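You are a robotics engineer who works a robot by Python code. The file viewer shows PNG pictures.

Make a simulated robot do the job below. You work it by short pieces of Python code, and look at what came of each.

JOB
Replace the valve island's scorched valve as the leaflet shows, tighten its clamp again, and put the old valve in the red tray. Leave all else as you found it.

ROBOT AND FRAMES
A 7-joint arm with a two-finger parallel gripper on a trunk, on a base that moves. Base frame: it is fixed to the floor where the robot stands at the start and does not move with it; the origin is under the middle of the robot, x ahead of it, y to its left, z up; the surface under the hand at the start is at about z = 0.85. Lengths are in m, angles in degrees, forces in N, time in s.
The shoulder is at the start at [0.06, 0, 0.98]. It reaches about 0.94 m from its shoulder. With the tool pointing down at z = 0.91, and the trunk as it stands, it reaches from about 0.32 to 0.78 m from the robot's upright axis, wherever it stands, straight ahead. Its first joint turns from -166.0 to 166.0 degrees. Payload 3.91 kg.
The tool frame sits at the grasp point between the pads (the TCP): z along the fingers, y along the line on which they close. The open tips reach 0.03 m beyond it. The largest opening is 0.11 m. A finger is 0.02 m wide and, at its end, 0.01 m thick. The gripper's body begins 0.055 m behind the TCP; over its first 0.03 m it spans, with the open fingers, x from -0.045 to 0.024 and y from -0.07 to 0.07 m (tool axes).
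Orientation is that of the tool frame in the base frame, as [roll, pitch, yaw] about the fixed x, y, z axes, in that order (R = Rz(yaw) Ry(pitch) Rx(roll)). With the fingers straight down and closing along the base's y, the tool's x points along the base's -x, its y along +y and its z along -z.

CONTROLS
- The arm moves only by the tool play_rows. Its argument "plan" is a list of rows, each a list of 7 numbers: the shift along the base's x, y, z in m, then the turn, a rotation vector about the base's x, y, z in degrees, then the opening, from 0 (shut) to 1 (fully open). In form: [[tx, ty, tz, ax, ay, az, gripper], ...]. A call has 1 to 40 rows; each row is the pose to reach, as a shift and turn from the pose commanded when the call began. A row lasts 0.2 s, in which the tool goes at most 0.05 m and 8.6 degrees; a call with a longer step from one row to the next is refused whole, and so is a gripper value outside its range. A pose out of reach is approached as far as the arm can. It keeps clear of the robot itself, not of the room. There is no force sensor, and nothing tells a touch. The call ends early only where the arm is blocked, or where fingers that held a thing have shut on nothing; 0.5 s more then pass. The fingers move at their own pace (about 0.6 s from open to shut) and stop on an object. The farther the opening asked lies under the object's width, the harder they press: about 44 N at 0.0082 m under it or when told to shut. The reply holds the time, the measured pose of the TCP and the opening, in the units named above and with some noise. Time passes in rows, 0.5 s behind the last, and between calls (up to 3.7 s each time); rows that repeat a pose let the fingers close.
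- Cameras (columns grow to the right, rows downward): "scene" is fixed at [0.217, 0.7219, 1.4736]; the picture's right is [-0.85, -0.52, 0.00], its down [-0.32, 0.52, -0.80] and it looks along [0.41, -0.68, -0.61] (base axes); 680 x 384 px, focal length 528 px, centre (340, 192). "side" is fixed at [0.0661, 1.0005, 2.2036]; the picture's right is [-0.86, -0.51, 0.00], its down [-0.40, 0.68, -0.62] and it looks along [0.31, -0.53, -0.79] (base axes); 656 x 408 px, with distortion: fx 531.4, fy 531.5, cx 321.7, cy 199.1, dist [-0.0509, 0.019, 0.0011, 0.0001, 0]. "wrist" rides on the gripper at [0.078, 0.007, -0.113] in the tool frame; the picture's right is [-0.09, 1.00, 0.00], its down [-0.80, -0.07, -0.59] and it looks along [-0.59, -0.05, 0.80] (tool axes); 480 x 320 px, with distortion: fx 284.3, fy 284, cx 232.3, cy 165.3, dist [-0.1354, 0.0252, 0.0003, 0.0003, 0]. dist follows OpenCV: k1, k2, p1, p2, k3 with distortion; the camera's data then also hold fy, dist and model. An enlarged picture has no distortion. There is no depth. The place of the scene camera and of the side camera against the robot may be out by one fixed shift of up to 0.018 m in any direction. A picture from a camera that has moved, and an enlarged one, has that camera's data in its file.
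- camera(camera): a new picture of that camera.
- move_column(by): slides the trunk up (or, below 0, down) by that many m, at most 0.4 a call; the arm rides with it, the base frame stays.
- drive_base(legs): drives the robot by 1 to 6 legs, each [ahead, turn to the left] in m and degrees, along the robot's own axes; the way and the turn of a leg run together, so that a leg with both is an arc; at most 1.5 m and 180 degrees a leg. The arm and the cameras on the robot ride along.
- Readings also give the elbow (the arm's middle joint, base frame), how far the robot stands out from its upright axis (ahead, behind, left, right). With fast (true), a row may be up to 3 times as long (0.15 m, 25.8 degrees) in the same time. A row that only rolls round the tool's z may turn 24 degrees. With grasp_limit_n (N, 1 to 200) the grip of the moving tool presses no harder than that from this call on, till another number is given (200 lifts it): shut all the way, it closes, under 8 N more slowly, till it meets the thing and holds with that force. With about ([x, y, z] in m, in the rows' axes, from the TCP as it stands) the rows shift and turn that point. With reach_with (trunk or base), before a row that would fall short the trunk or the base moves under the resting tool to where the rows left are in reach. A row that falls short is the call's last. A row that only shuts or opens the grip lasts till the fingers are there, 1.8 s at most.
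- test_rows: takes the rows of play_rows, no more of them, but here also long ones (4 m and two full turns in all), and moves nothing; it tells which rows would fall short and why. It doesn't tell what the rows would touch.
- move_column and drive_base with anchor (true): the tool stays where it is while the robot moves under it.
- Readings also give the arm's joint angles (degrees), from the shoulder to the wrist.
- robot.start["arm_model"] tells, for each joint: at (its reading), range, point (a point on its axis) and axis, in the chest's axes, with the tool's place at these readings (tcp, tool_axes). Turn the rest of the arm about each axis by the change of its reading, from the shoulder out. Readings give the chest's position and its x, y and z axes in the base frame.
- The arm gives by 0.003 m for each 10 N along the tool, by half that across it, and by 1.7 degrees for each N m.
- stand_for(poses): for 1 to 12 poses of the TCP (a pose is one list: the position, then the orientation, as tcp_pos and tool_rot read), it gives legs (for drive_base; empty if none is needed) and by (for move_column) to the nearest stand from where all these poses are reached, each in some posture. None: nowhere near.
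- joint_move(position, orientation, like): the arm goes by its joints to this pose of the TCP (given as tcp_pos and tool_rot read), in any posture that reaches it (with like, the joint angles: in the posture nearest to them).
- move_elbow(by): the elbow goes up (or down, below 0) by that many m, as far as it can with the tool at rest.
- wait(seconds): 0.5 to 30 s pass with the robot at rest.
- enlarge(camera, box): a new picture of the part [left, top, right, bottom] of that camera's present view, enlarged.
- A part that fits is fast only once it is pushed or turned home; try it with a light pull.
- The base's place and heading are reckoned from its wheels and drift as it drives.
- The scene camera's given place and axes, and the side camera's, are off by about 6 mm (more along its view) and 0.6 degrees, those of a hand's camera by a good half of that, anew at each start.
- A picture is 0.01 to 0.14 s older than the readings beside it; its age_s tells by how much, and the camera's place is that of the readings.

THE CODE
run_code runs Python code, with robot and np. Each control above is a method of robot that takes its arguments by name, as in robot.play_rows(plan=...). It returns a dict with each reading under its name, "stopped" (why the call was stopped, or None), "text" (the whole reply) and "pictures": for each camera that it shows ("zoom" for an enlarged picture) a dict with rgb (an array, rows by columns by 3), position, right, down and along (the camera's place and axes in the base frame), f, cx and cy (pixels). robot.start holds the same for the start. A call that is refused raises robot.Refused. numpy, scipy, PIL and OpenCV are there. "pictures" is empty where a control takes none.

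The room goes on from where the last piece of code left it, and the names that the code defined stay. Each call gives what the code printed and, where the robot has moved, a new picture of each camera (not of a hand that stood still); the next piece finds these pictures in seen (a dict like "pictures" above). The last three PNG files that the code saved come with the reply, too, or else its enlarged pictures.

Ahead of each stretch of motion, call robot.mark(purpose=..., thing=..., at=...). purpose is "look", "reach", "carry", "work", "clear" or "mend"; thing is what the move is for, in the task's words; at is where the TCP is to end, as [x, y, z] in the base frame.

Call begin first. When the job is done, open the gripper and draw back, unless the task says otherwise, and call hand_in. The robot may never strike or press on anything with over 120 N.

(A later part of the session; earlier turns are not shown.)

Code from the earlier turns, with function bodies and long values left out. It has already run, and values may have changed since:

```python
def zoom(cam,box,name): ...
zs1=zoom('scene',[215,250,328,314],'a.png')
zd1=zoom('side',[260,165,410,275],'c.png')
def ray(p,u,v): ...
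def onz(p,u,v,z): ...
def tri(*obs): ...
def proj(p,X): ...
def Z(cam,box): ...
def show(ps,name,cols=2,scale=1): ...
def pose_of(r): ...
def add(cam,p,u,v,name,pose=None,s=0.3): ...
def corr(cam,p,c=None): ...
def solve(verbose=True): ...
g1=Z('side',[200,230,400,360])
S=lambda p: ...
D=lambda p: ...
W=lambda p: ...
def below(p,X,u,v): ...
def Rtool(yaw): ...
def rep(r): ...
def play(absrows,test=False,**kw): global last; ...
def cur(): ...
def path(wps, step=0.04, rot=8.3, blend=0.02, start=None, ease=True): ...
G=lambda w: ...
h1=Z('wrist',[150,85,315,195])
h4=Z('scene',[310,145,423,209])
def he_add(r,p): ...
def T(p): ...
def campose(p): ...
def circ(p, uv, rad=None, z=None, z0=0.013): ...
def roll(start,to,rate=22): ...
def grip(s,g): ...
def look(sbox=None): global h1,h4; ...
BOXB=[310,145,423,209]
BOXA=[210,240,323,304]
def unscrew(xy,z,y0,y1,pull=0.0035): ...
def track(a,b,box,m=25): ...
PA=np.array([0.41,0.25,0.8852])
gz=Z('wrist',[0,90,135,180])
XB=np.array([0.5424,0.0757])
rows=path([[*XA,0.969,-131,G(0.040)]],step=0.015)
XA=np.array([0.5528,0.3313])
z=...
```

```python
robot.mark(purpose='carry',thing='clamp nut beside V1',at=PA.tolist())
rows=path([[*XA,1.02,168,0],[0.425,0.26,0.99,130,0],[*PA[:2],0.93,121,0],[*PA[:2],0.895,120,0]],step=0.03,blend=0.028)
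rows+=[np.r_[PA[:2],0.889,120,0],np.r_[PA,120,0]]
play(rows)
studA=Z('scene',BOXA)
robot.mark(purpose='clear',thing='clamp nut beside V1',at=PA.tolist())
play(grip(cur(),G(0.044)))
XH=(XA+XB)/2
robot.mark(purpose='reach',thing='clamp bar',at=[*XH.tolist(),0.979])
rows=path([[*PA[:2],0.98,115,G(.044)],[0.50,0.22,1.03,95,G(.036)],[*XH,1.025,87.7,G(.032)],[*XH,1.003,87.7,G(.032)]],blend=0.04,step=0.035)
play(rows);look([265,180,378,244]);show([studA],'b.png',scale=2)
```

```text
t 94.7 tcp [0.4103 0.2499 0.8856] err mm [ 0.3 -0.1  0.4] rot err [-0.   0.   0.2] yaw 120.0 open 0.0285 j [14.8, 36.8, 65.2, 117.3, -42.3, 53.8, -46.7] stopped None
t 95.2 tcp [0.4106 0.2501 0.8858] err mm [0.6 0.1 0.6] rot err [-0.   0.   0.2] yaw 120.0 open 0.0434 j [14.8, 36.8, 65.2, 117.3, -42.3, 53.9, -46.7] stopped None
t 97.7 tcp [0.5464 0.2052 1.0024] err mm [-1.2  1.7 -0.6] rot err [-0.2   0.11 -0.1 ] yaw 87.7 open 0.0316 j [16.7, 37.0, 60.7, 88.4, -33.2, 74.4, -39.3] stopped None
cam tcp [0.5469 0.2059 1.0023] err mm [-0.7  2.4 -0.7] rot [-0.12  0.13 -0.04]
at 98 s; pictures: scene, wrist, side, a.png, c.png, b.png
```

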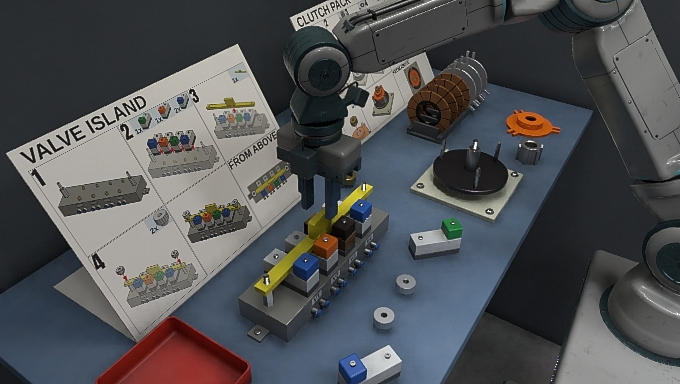

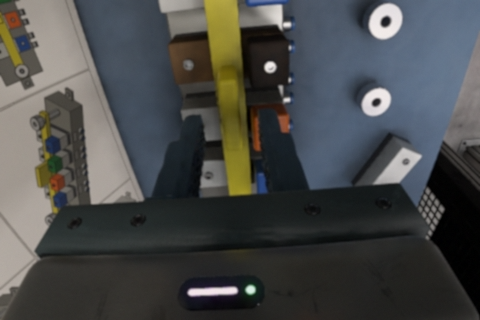

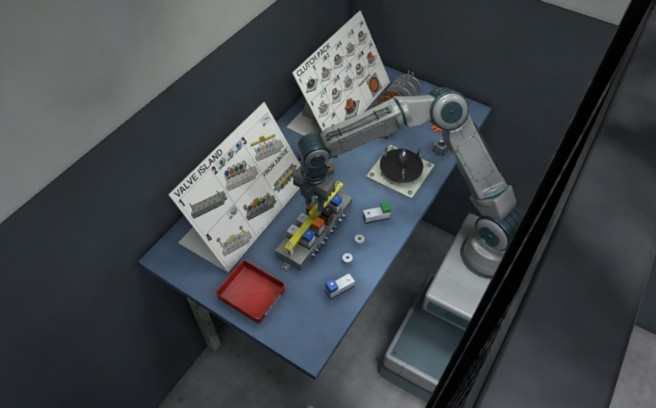

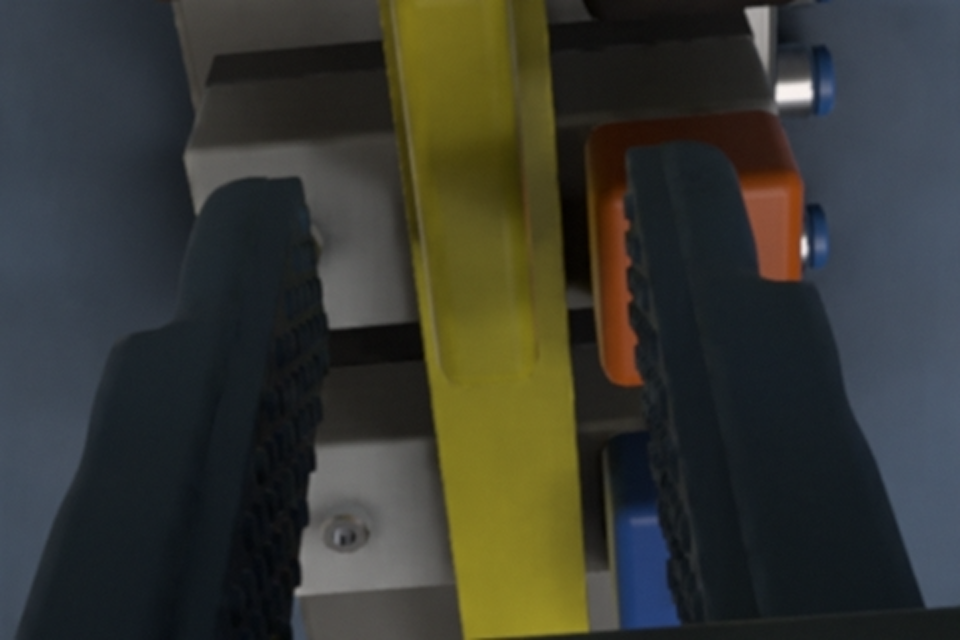

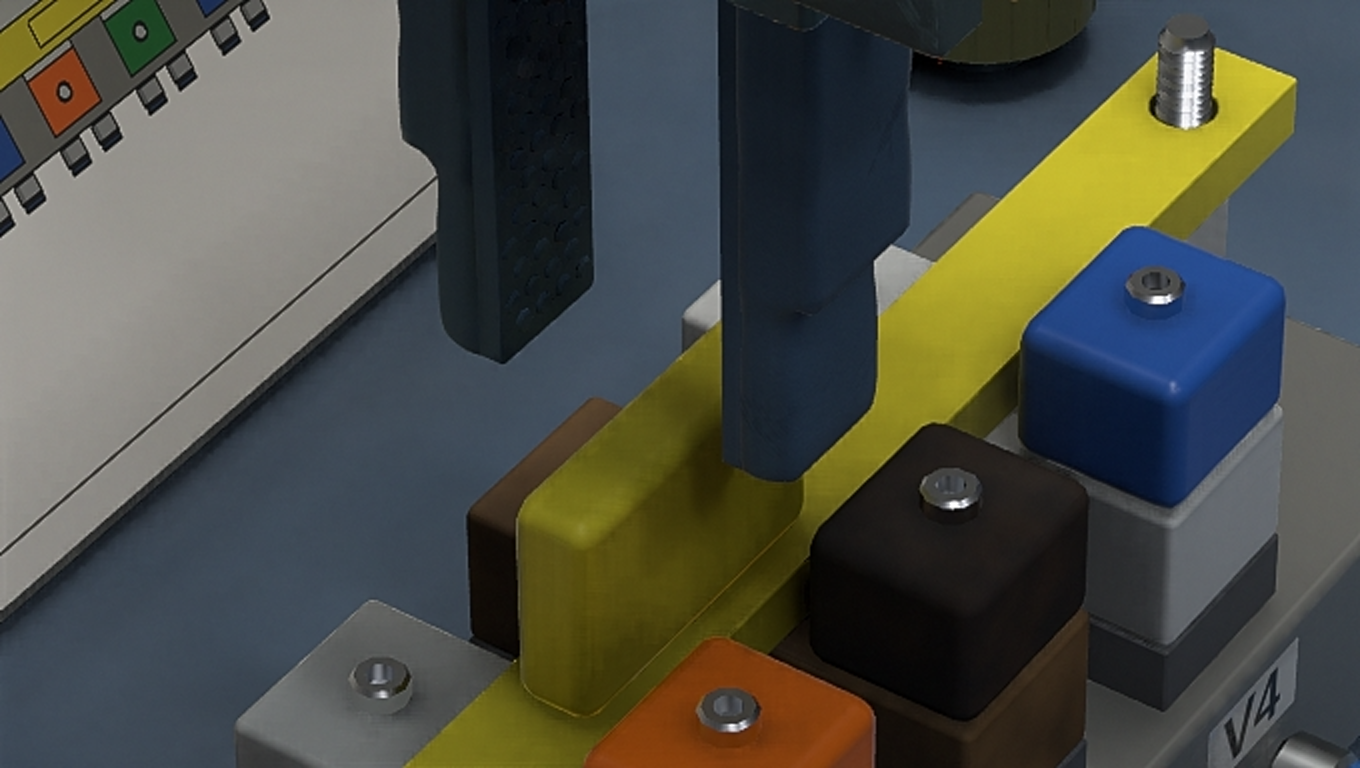

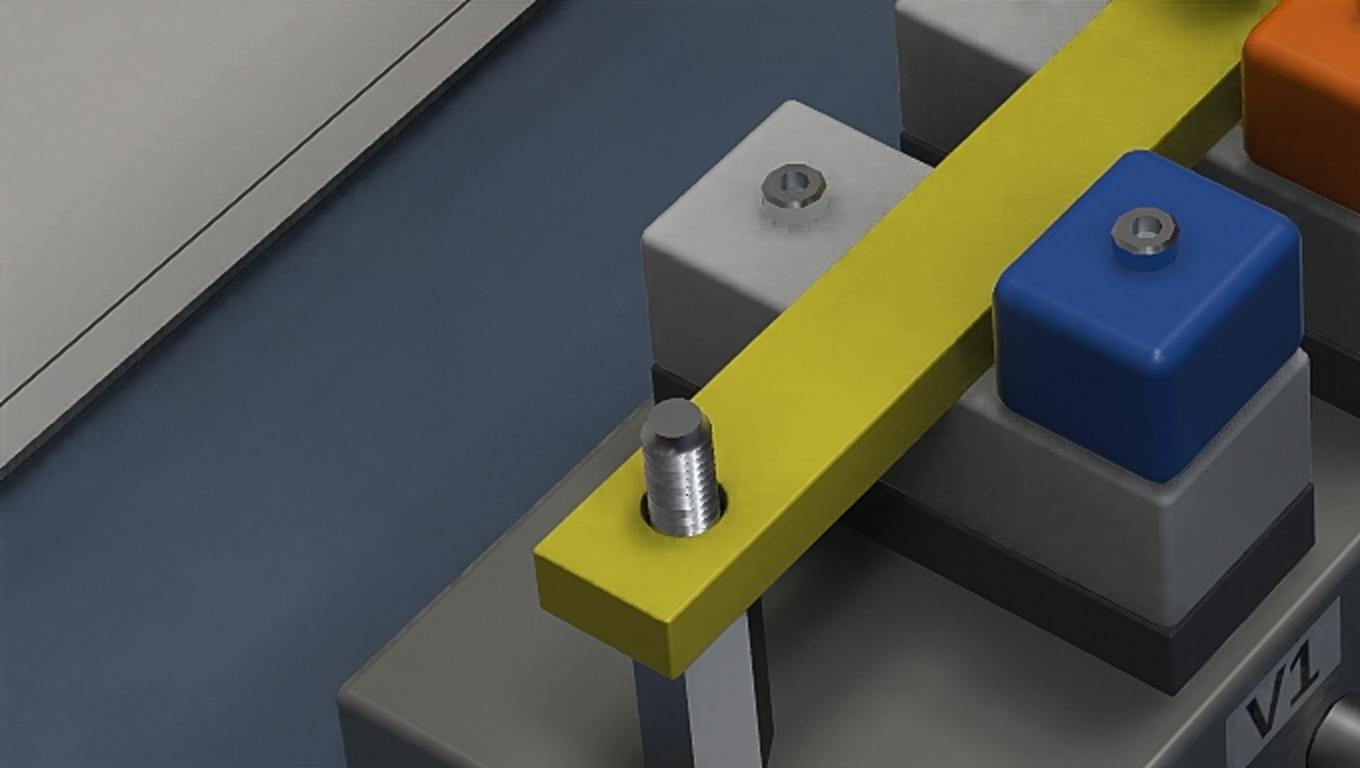

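```python
hb=Z('wrist',[100,0,400,200]);show([hb],'a.png',scale=2)
def bar_edges(p,zt,rows_):
    im=p['rgb'].astype(float);y=(np.minimum(im[...,0],im[...,1])-im[...,2])/(im.sum(2)+10);y[abs(im[...,0]-im[...,1])>0.25*im[...,0]]=0
    out=[]
    for v in rows_:
        i=np.where(y[v]>0.17)[0]
        if len(i)<10: continue
        seg=max(np.split(i,np.where(np.diff(i)>2)[0]+1),key=len)
        a=onz(T(p),seg[0]-.5,v,zt);b=onz(T(p),seg[-1]+.5,v,zt);out.append([(a[0]+b[0])/2,a[1],b[1],(a[1]+b[1])/2])
    out=np.array(out);k=np.polyfit(out[:,0],out[:,3],1);print('angle',np.degrees(k[0]),'offset',k[1]);return out
print(bar_edges(hb,1.0025-0.934,list(range(15,90,12))+list(range(250,300,10))))
```

```text
angle -0.3881104534364006 offset -0.0004915839850987905
[[ 0.0639 -0.0105  0.0085 -0.001 ]
 [ 0.0598 -0.0107  0.0089 -0.0009]
 [ 0.0556 -0.0105  0.0086 -0.0009]
 [ 0.0513 -0.0103  0.0087 -0.0008]
 [ 0.0468 -0.011   0.01   -0.0005]
 [ 0.0423 -0.0116  0.0097 -0.001 ]
 [ 0.0375 -0.0114  0.0098 -0.0008]
 [-0.0469 -0.0112  0.0106 -0.0003]
 [-0.0537 -0.0102  0.0108  0.0003]
 [-0.0607 -0.0104  0.0105  0.    ]
 [-0.0679 -0.0106  0.0101 -0.0002]
 [-0.0755 -0.0101  0.0098 -0.0002]]
at 98 s; pictures: a.png
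```

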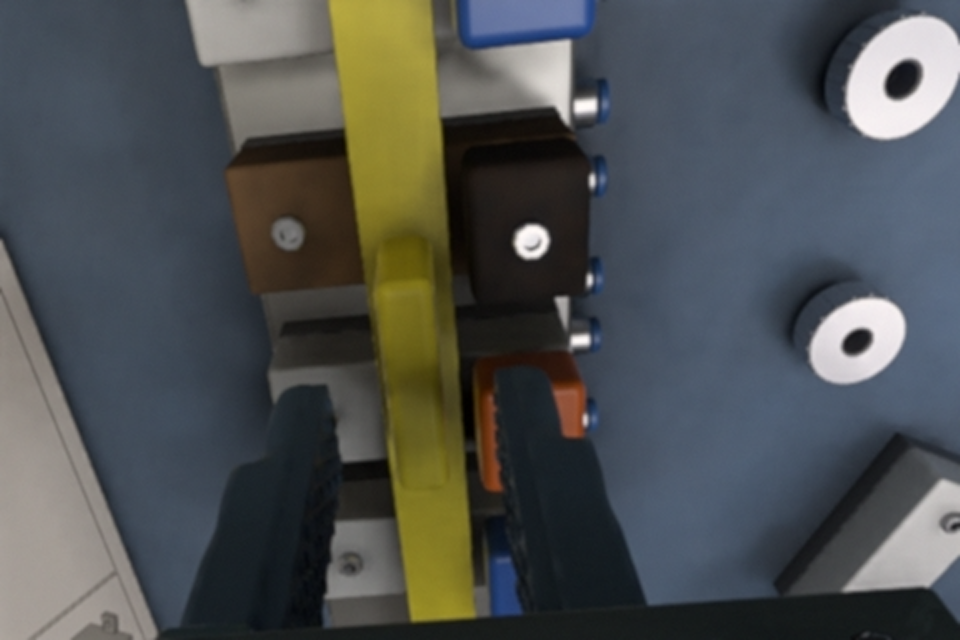

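```python
XH=np.array([0.5473,0.2030]);YH=87.8
rows=path([[*XH,0.979,YH,G(.024)]],step=0.015)
play(rows+grip(rows[-1],0))
bar0=[Z('scene',BOXA),Z('scene',BOXB),Z('wrist',[100,0,400,200])]
PBAR=np.array([0.632,0.200,0.905])
robot.mark(purpose='carry',thing='clamp bar',at=PBAR.tolist())
play(path([[*XH,1.009,YH,0]],step=0.008))
bar1=[Z('scene',BOXA),Z('scene',BOXB),Z('wrist',[100,0,400,200]),Z('side',[260,165,370,260])]
show([bar0[0],bar0[1],bar1[0],bar1[1]],'a.png');show([bar0[2],bar1[2]],'b.png',scale=1.5)
```

```text
t 99.0 tcp [0.5484 0.2031 0.9792] err mm [1.1 0.1 0.2] rot err [-0.4   0.02 -0.1 ] yaw 87.8 open 0.0116 j [16.4, 38.1, 59.4, 90.6, -34.4, 71.3, -38.5] stopped None
t 100.3 tcp [0.5471 0.204  1.0093] err mm [-0.2  1.   0.3] rot err [-0.4   0.02 -0.1 ] yaw 87.8 open 0.0116 j [16.5, 36.3, 60.4, 87.9, -32.4, 75.0, -39.9] stopped None
at 100 s; pictures: scene, wrist, side, a.png, b.png
```

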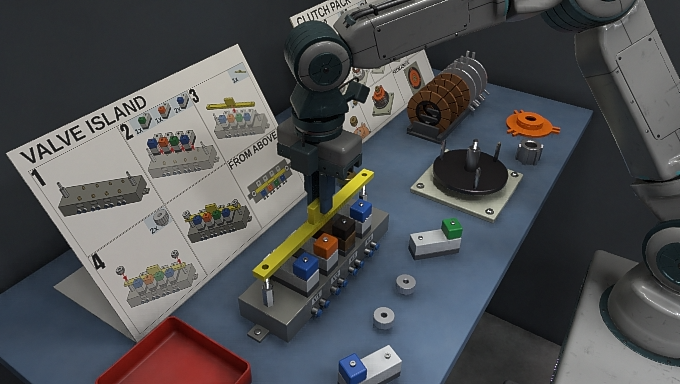

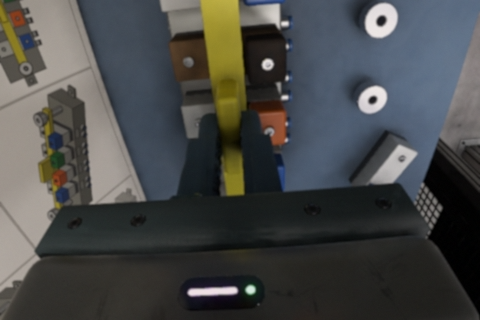

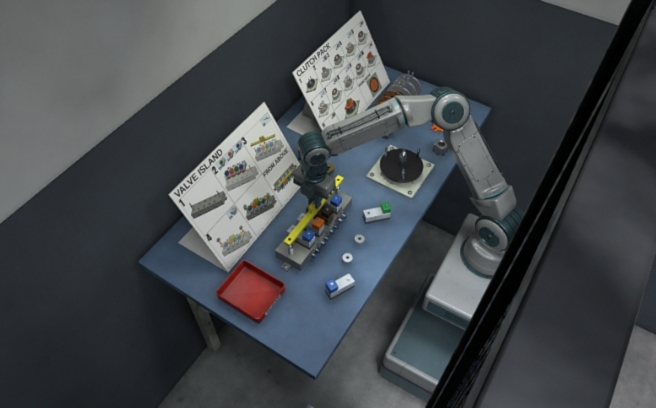

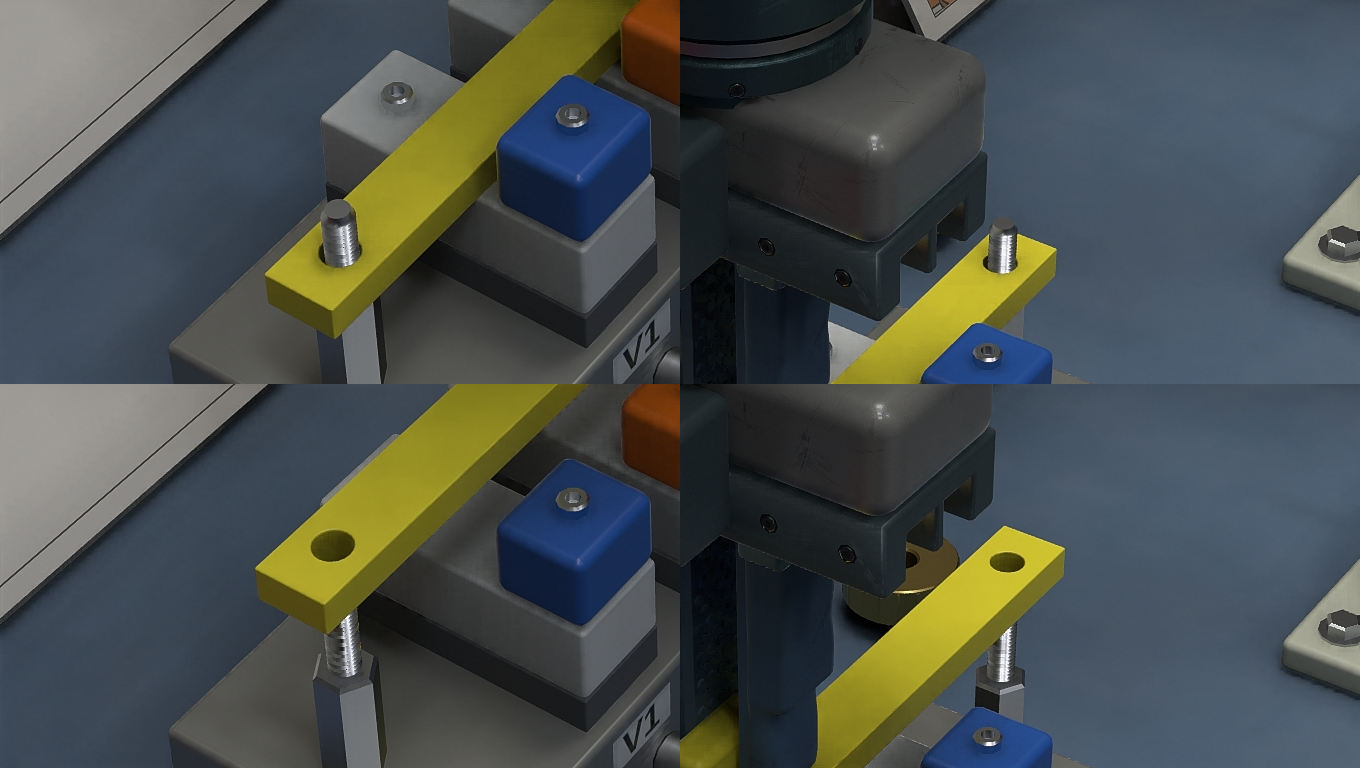

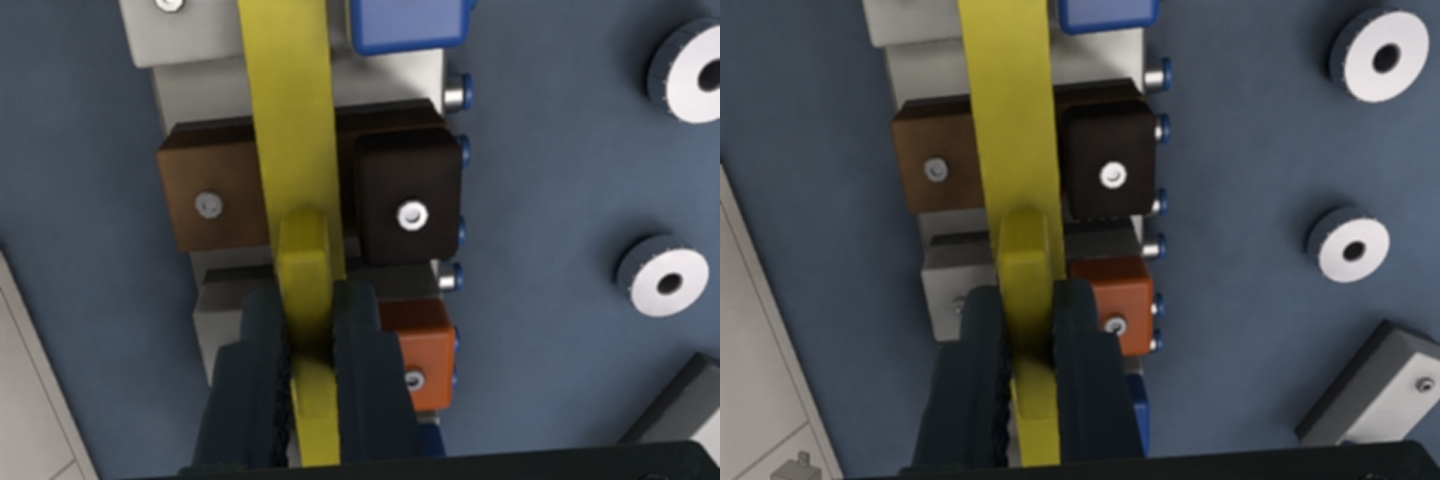

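```python
rows=path([[0.56,0.2025,1.018,YH,0],[*PBAR[:2],1.018,YH,0],[*PBAR[:2],0.917,YH,0]],step=0.025,blend=0.03)
rows+=[np.r_[PBAR[:2],0.910,YH,0],np.r_[PBAR,YH,0]]
play(rows)
bar2=Z('wrist',[100,0,400,200])
robot.mark(purpose='clear',thing='clamp bar',at=PBAR.tolist())
play(grip(cur(),G(0.028)))
bar3=Z('wrist',[100,0,400,200])
XV=np.array([0.5470,0.1783]);YV=-2.2
robot.mark(purpose='reach',thing='scorched valve',at=[*XV.tolist(),0.938])
rows=path([[*PBAR[:2],0.935,YH,G(.028)],[*PBAR[:2],1.0,65,G(.032)],[*XV,1.005,5,G(.039)],[*XV,0.975,YV,G(.039)]],step=0.03,blend=0.03)
play(rows);look([265,180,378,244]);show([bar2,bar3],'b.png',scale=1.5)
hv=Z('wrist',[100,0,370,180]);show([hv],'a.png',scale=2)
```

```text
t 102.9 tcp [0.6333 0.2005 0.9058] err mm [1.3 0.5 0.8] rot err [-0.19  0.21 -0.2 ] yaw 87.8 open 0.0116 j [9.8, 52.4, 53.3, 76.3, -42.1, 71.8, -42.3] stopped None
t 103.5 tcp [0.6334 0.2007 0.9057] err mm [1.4 0.7 0.7] rot err [-0.2   0.11 -0.2 ] yaw 87.8 open 0.0284 j [9.7, 52.4, 53.2, 76.2, -42.1, 71.8, -42.2] stopped None
t 106.6 tcp [0.5462 0.179  0.9755] err mm [-0.8  0.7  0.5] rot err [-0.  -0.1 -0.2] yaw -2.2 open 0.0373 j [8.4, 29.0, 39.6, 93.7, -20.2, 64.6, 38.8] stopped None
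cam tcp [0.5438 0.1791 0.975 ] err mm [-3.2  0.8  0. ] rot [-0.12 -0.03 -0.24]
at 107 s; pictures: scene, wrist, side, c.png, b.png, a.png
```

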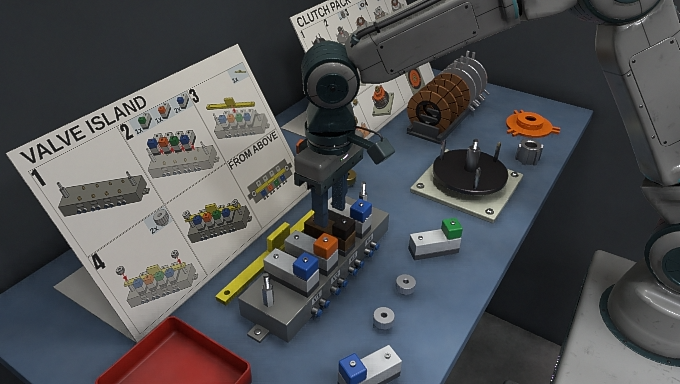

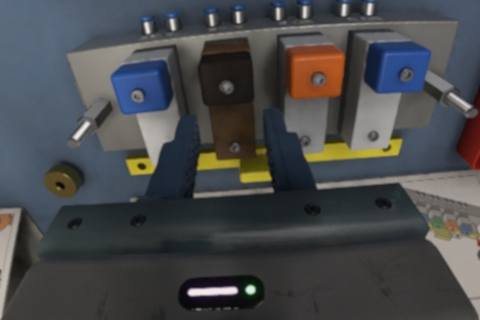

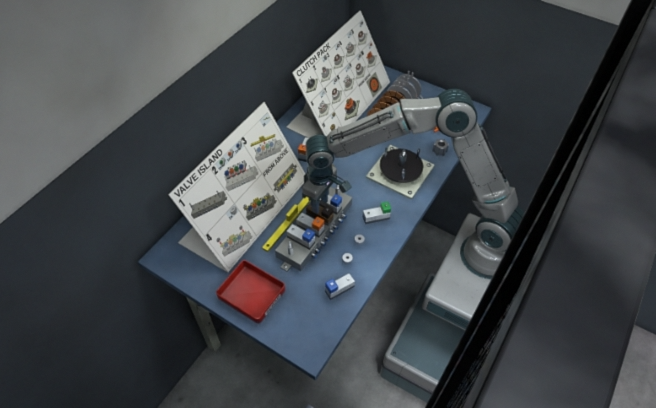

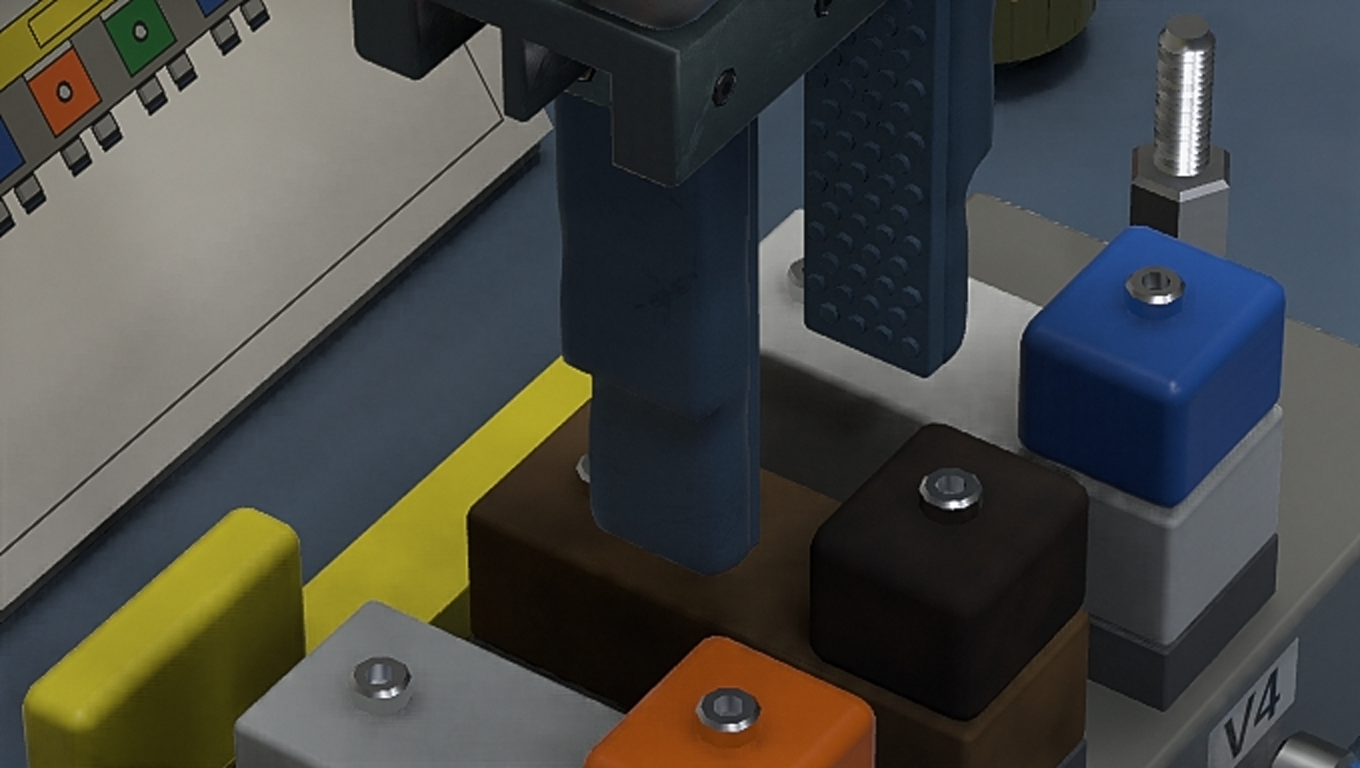

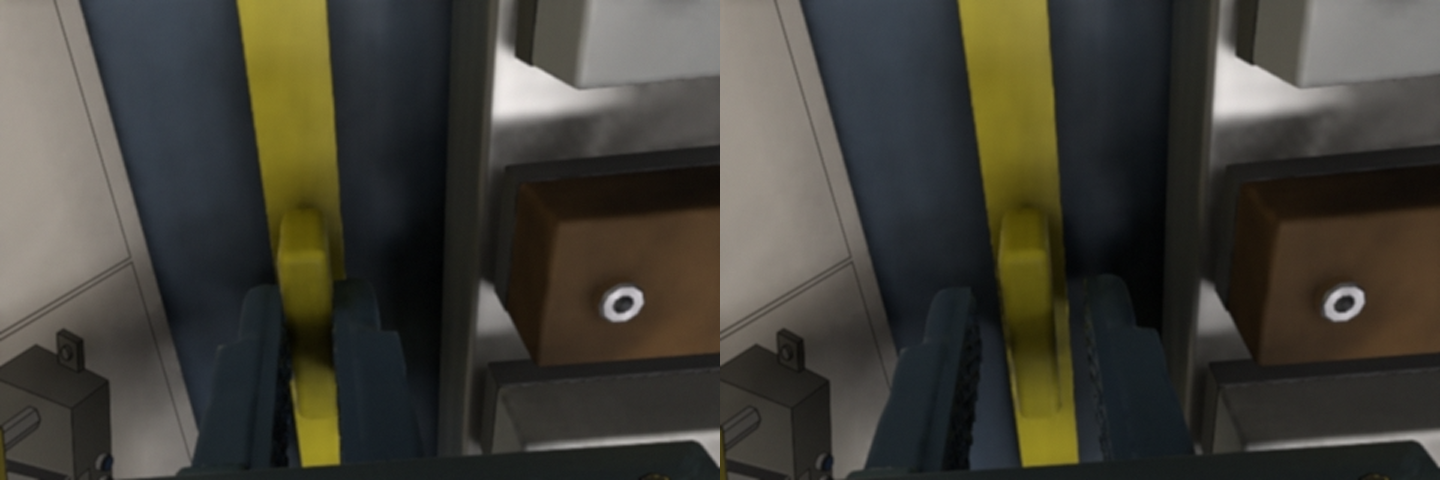

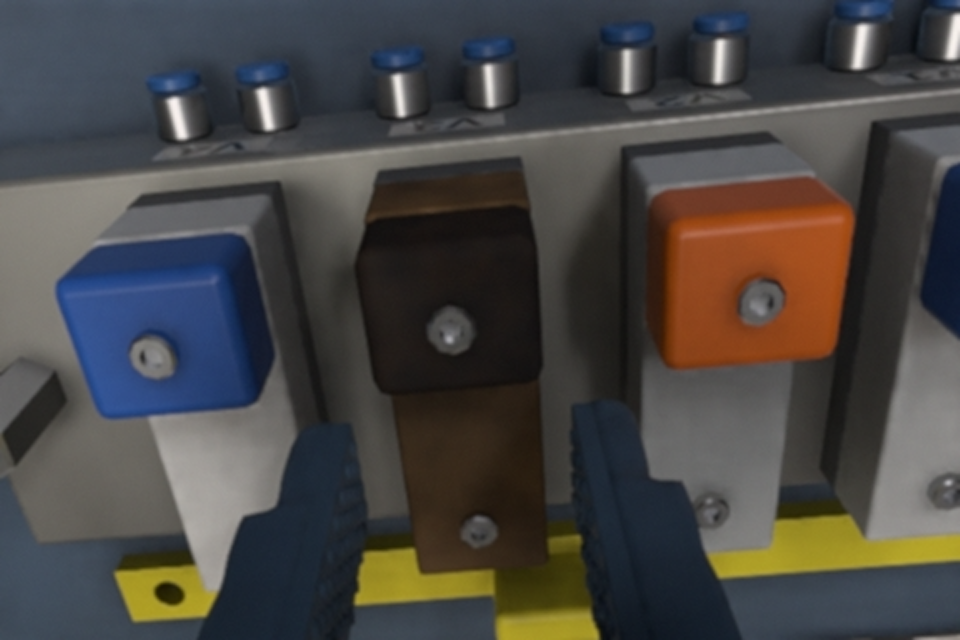

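```python
def vpose(p,c,r_,ztc):
    a=onz(T(p),*c,ztc);b=onz(T(p),*r_,ztc+0.022);d=a-b
    print('centre',(a+b)[:2]/2,'len',np.linalg.norm(d[:2]),'ang',np.degrees(np.arctan2(d[1],d[0])));return (a+b)[:2]/2
c=vpose(hv,(451/2,331/2),(479/2,533/2),0.975-0.949)
assert abs(c[1])<0.0015
rows=path([[*XV,0.938,YV,G(.039)]],step=0.014)
play(rows+grip(rows[-1],0))
VB=[130,40,340,180]
v0=Z('wrist',VB);s0=Z('scene',[275,195,388,259]);show([v0],'a.png',scale=2);show([s0],'b.png',scale=2)
```

```text
centre [-0.0011 -0.0004] len 0.05327517669975783 ang -0.4844583054067559
t 108.2 tcp [0.5472 0.1795 0.9379] err mm [ 0.2  1.2 -0.1] rot err [-0.1 -0.1 -0.1] yaw -2.2 open 0.0289 j [8.2, 32.0, 39.5, 96.3, -23.1, 60.2, 41.1] stopped None
at 108 s; pictures: scene, wrist, side, a.png, b.png
```

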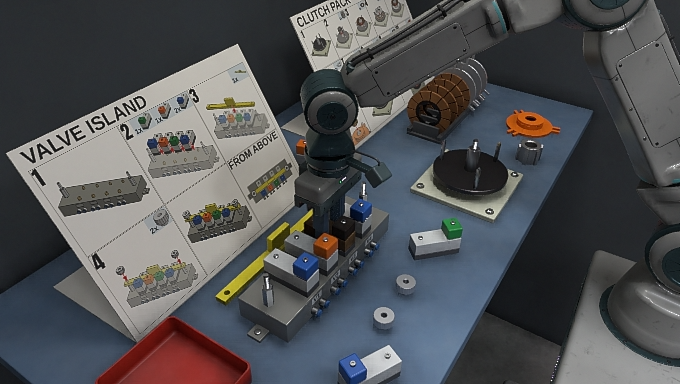

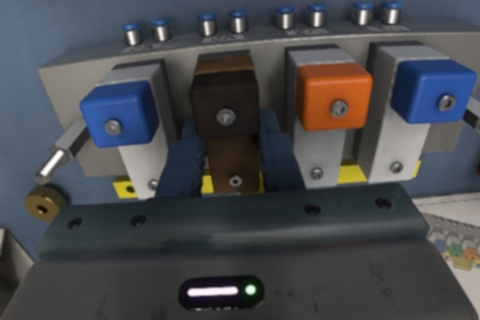

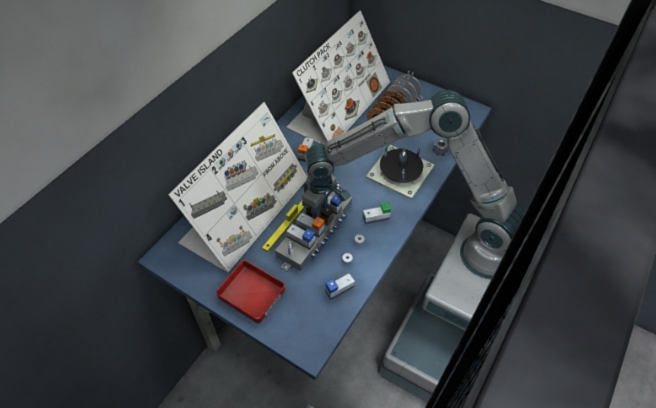

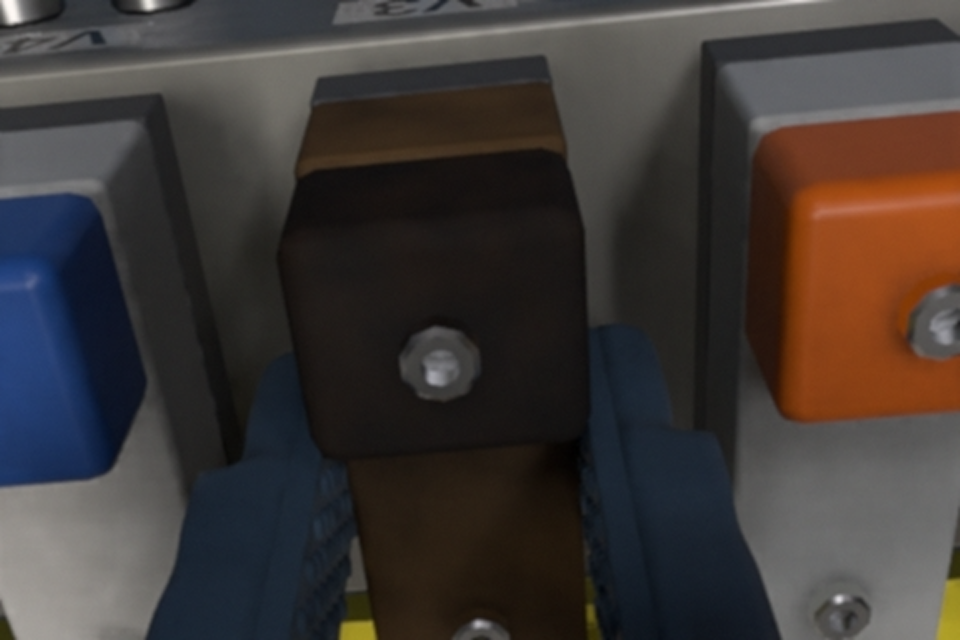

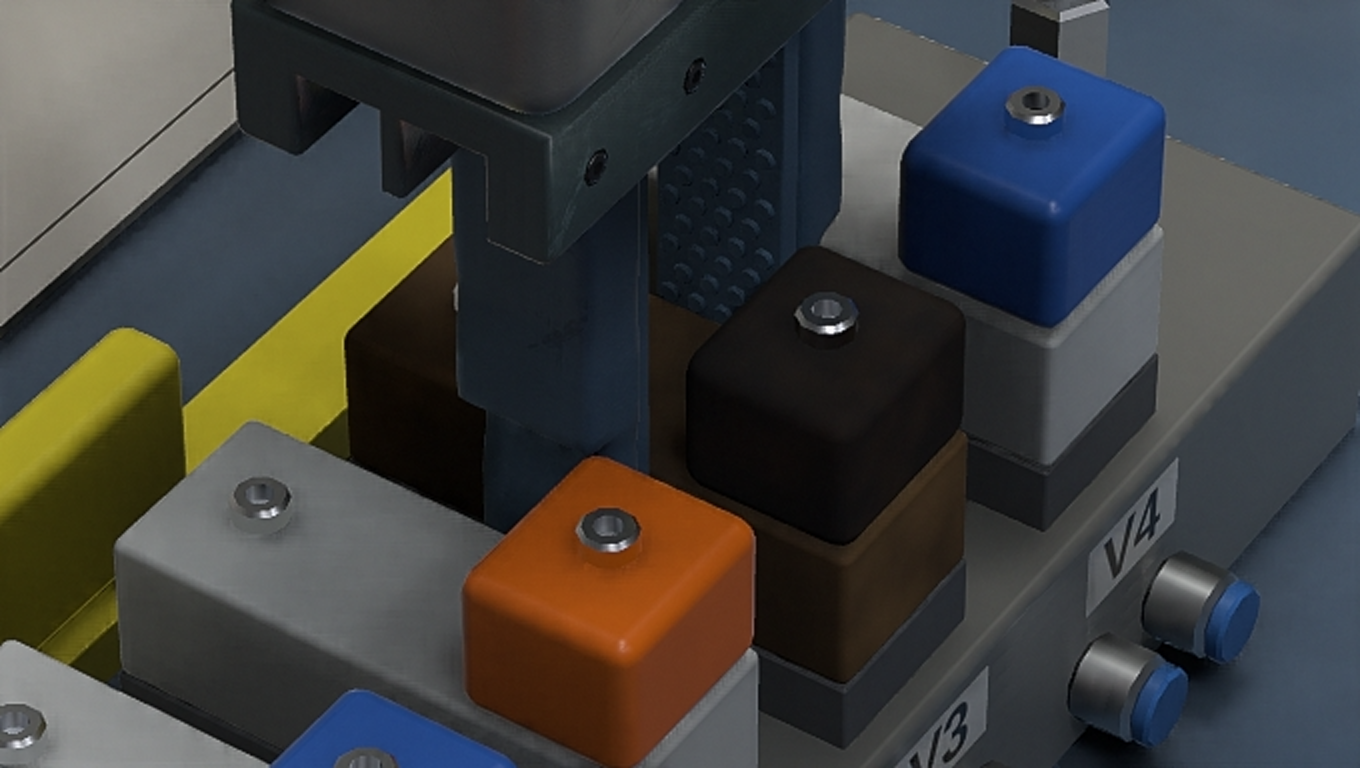

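```python
VB=[90,25,360,205];SB=[275,185,388,249]
v0=Z('wrist',VB);s0b=Z('scene',SB)
TR=np.array([0.588,0.478,0.901])
robot.mark(purpose='work',thing='scorched valve',at=[*XV.tolist(),0.953])
play(path([[*XV,0.953,YV,0]],step=0.005))
v1=Z('wrist',VB);s1=Z('scene',SB);show([v0,v1],'a.png',scale=1.5);show([s0b,s1],'b.png')
print('tray',[onz(D(g1),u/2,v/2,0.88) for u,v in [(303,185),(567,335),(393,570),(123,398)]])
print(below(D(g1),onz(D(g1),560/2,345/2,0.88),562/2,385/2))
```

```text
t 109.3 tcp [0.547  0.1799 0.9534] err mm [0.  1.6 0.4] rot err [-0.1  0.  -0.1] yaw -2.2 open 0.0289 j [8.5, 30.9, 39.9, 95.2, -22.1, 62.1, 40.3] stopped None
tray [array([0.6602, 0.4132, 0.88  ]), array([0.5144, 0.4164, 0.88  ]), array([0.5167, 0.5477, 0.88  ]), array([0.6644, 0.5414, 0.88  ])]
[0.5152 0.4229 0.843 ]
at 109 s; pictures: scene, wrist, side, a.png, b.png
```

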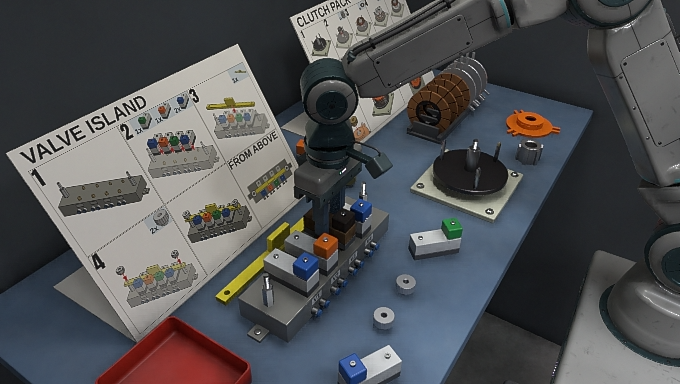

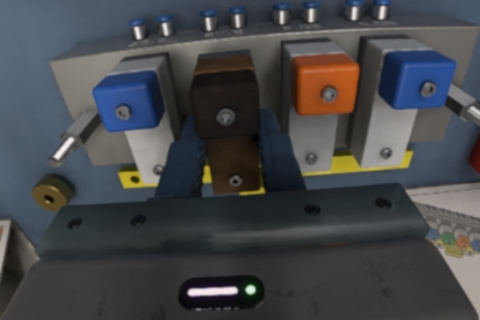

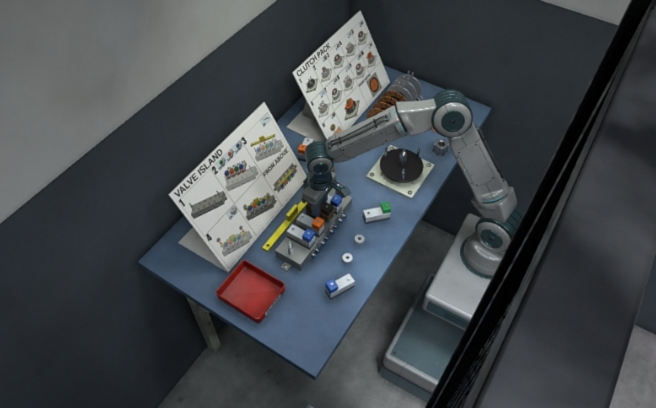

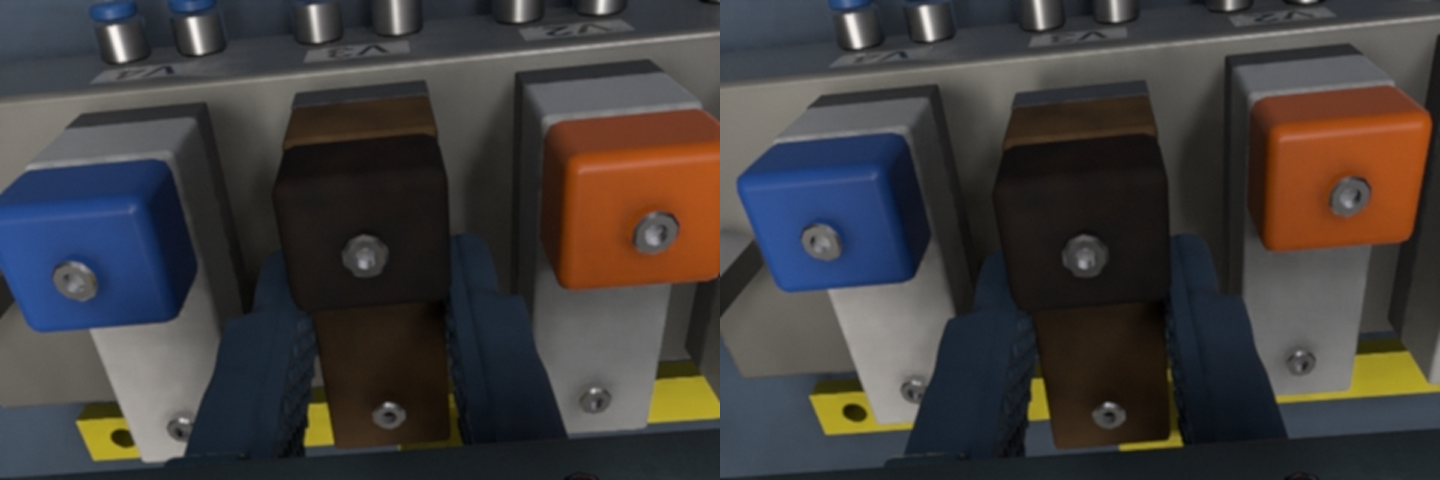

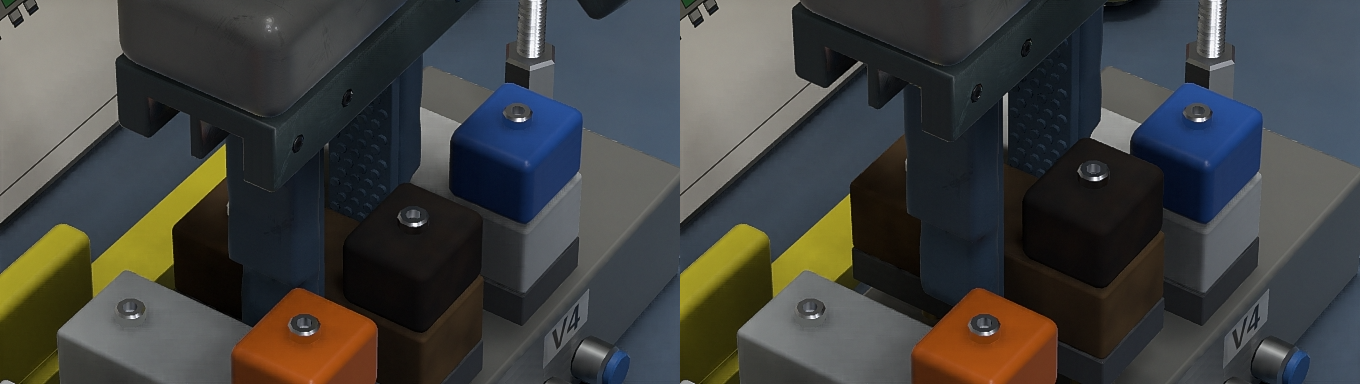

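```python
TR=np.array([0.582,0.478,0.9012])
rows=path([[*XV,0.995,YV,0],[*XV,1.035,YV,0],[*TR[:2],1.025,8,0],[*TR[:2],0.914,10,0]],step=0.04,blend=0.05)
rows+=[np.r_[TR[:2],0.906,10,0],np.r_[TR,10,0]]
print(np.array(rows));r=play(rows,test=True)
assert 'every row' in r['text']
robot.mark(purpose='carry',thing='scorched valve',at=TR.tolist())
play(rows)
v2=Z('wrist',VB);sp=Z('scene',[275,195,388,259]);sp2=Z('side',[270,175,380,244]);show([v2],'a.png',scale=2);show([sp],'b.png',scale=2);show([sp2],'c.png',scale=2)
```

```text
[[ 0.547   0.1783  0.9724 -2.2     0.    ]
 [ 0.547   0.1783  1.0111 -2.2     0.    ]
 [ 0.5501  0.2046  1.0326 -1.3051  0.    ]
 [ 0.5546  0.2431  1.0328  0.0039  0.    ]
 [ 0.5591  0.2815  1.0316  1.3136  0.    ]
 [ 0.5636  0.32    1.0303  2.6232  0.    ]
 [ 0.568   0.3585  1.029   3.9328  0.    ]
 [ 0.5725  0.397   1.0277  5.2424  0.    ]
 [ 0.577   0.4354  1.0261  6.5575  0.    ]
 [ 0.5809  0.4687  1.009   7.9771  0.    ]
 [ 0.582   0.478   0.9721  8.9524  0.    ]
 [ 0.582   0.478   0.9334  9.6508  0.    ]
 [ 0.582   0.478   0.914  10.      0.    ]
 [ 0.582   0.478   0.906  10.      0.    ]
 [ 0.582   0.478   0.9012 10.      0.    ]]
would fall short: row 10 (row 10: the arm is stretched; short by 0.01 m and 0.0 degrees; another posture of the arm reaches the last pose; with reach_with the robot looks for a place from which the rows are in reach)
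Traceback (most recent call last):
  File "code31", line 6, in <module>
    assert 'every row' in r['text']
           ^^^^^^^^^^^^^^^^^^^^^^^^
AssertionError
at 109 s; pictures: scene, wrist, side
```

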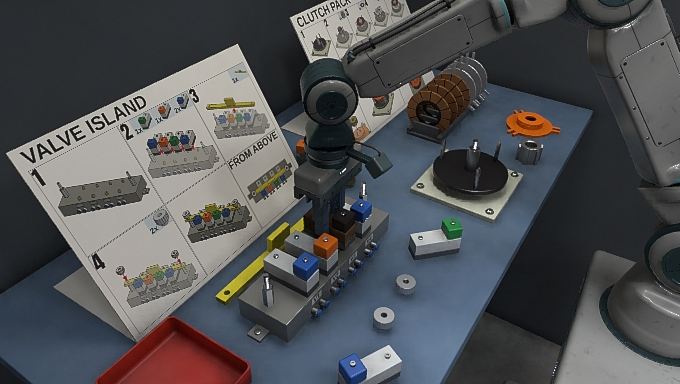

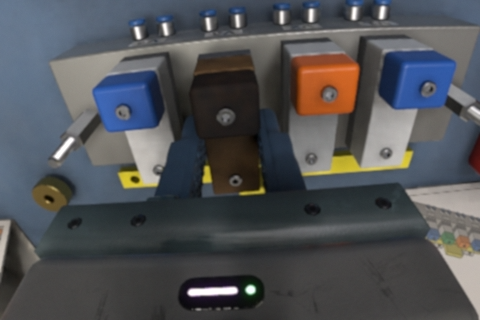

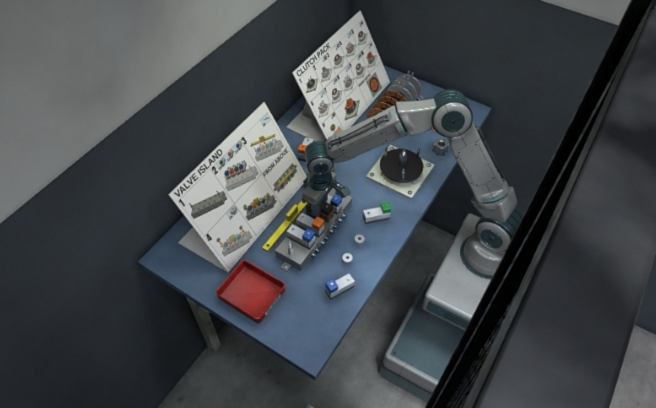

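```python
TR=np.array([0.573,0.465,0.9012])
rows=path([[*XV,0.995,YV,0],[*XV,1.03,YV,0],[0.56,0.385,1.02,YV,0],[*TR[:2],0.975,YV,0],[*TR[:2],0.914,YV,0]],step=0.036,blend=0.05)
rows+=[np.r_[TR[:2],0.906,YV,0],np.r_[TR,YV,0]]
print(np.array(rows));r=play(rows,test=True)
assert 'every row' in r['text']
robot.mark(purpose='carry',thing='scorched valve',at=TR.tolist())
play(rows)
v2=Z('wrist',VB);sp=Z('scene',[275,195,388,259]);sp2=Z('side',[270,175,380,244]);show([v2],'a.png',scale=2);show([sp],'b.png',scale=2);show([Z('side',[205,255,315,324])],'c.png',scale=2)
```

```text
[[ 0.547   0.1783  0.9704 -2.2     0.    ]
 [ 0.547   0.1783  1.0053 -2.2     0.    ]
 [ 0.5483  0.1993  1.0268 -2.2     0.    ]
 [ 0.5505  0.234   1.0273 -2.2     0.    ]
 [ 0.5527  0.2688  1.0256 -2.2     0.    ]
 [ 0.5549  0.3036  1.0239 -2.2     0.    ]
 [ 0.5571  0.3384  1.0222 -2.2     0.    ]
 [ 0.5599  0.3728  1.0174 -2.2     0.    ]
 [ 0.5637  0.4058  1.0069 -2.2     0.    ]
 [ 0.5683  0.4362  0.9904 -2.2     0.    ]
 [ 0.5722  0.4598  0.9655 -2.2     0.    ]
 [ 0.573   0.465   0.9314 -2.2     0.    ]
 [ 0.573   0.465   0.914  -2.2     0.    ]
 [ 0.573   0.465   0.906  -2.2     0.    ]
 [ 0.573   0.465   0.9012 -2.2     0.    ]]
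every row is in reach
t 112.7 tcp [0.573  0.4664 0.901 ] err mm [ 0.   1.4 -0.2] rot err [-0.1 -0.1 -0.1] yaw -2.2 open 0.0289 j [-29.9, 62.0, 35.8, 44.1, -31.7, 80.8, 56.7] stopped None
at 113 s; pictures: scene, wrist, side, a.png, b.png, c.png
```

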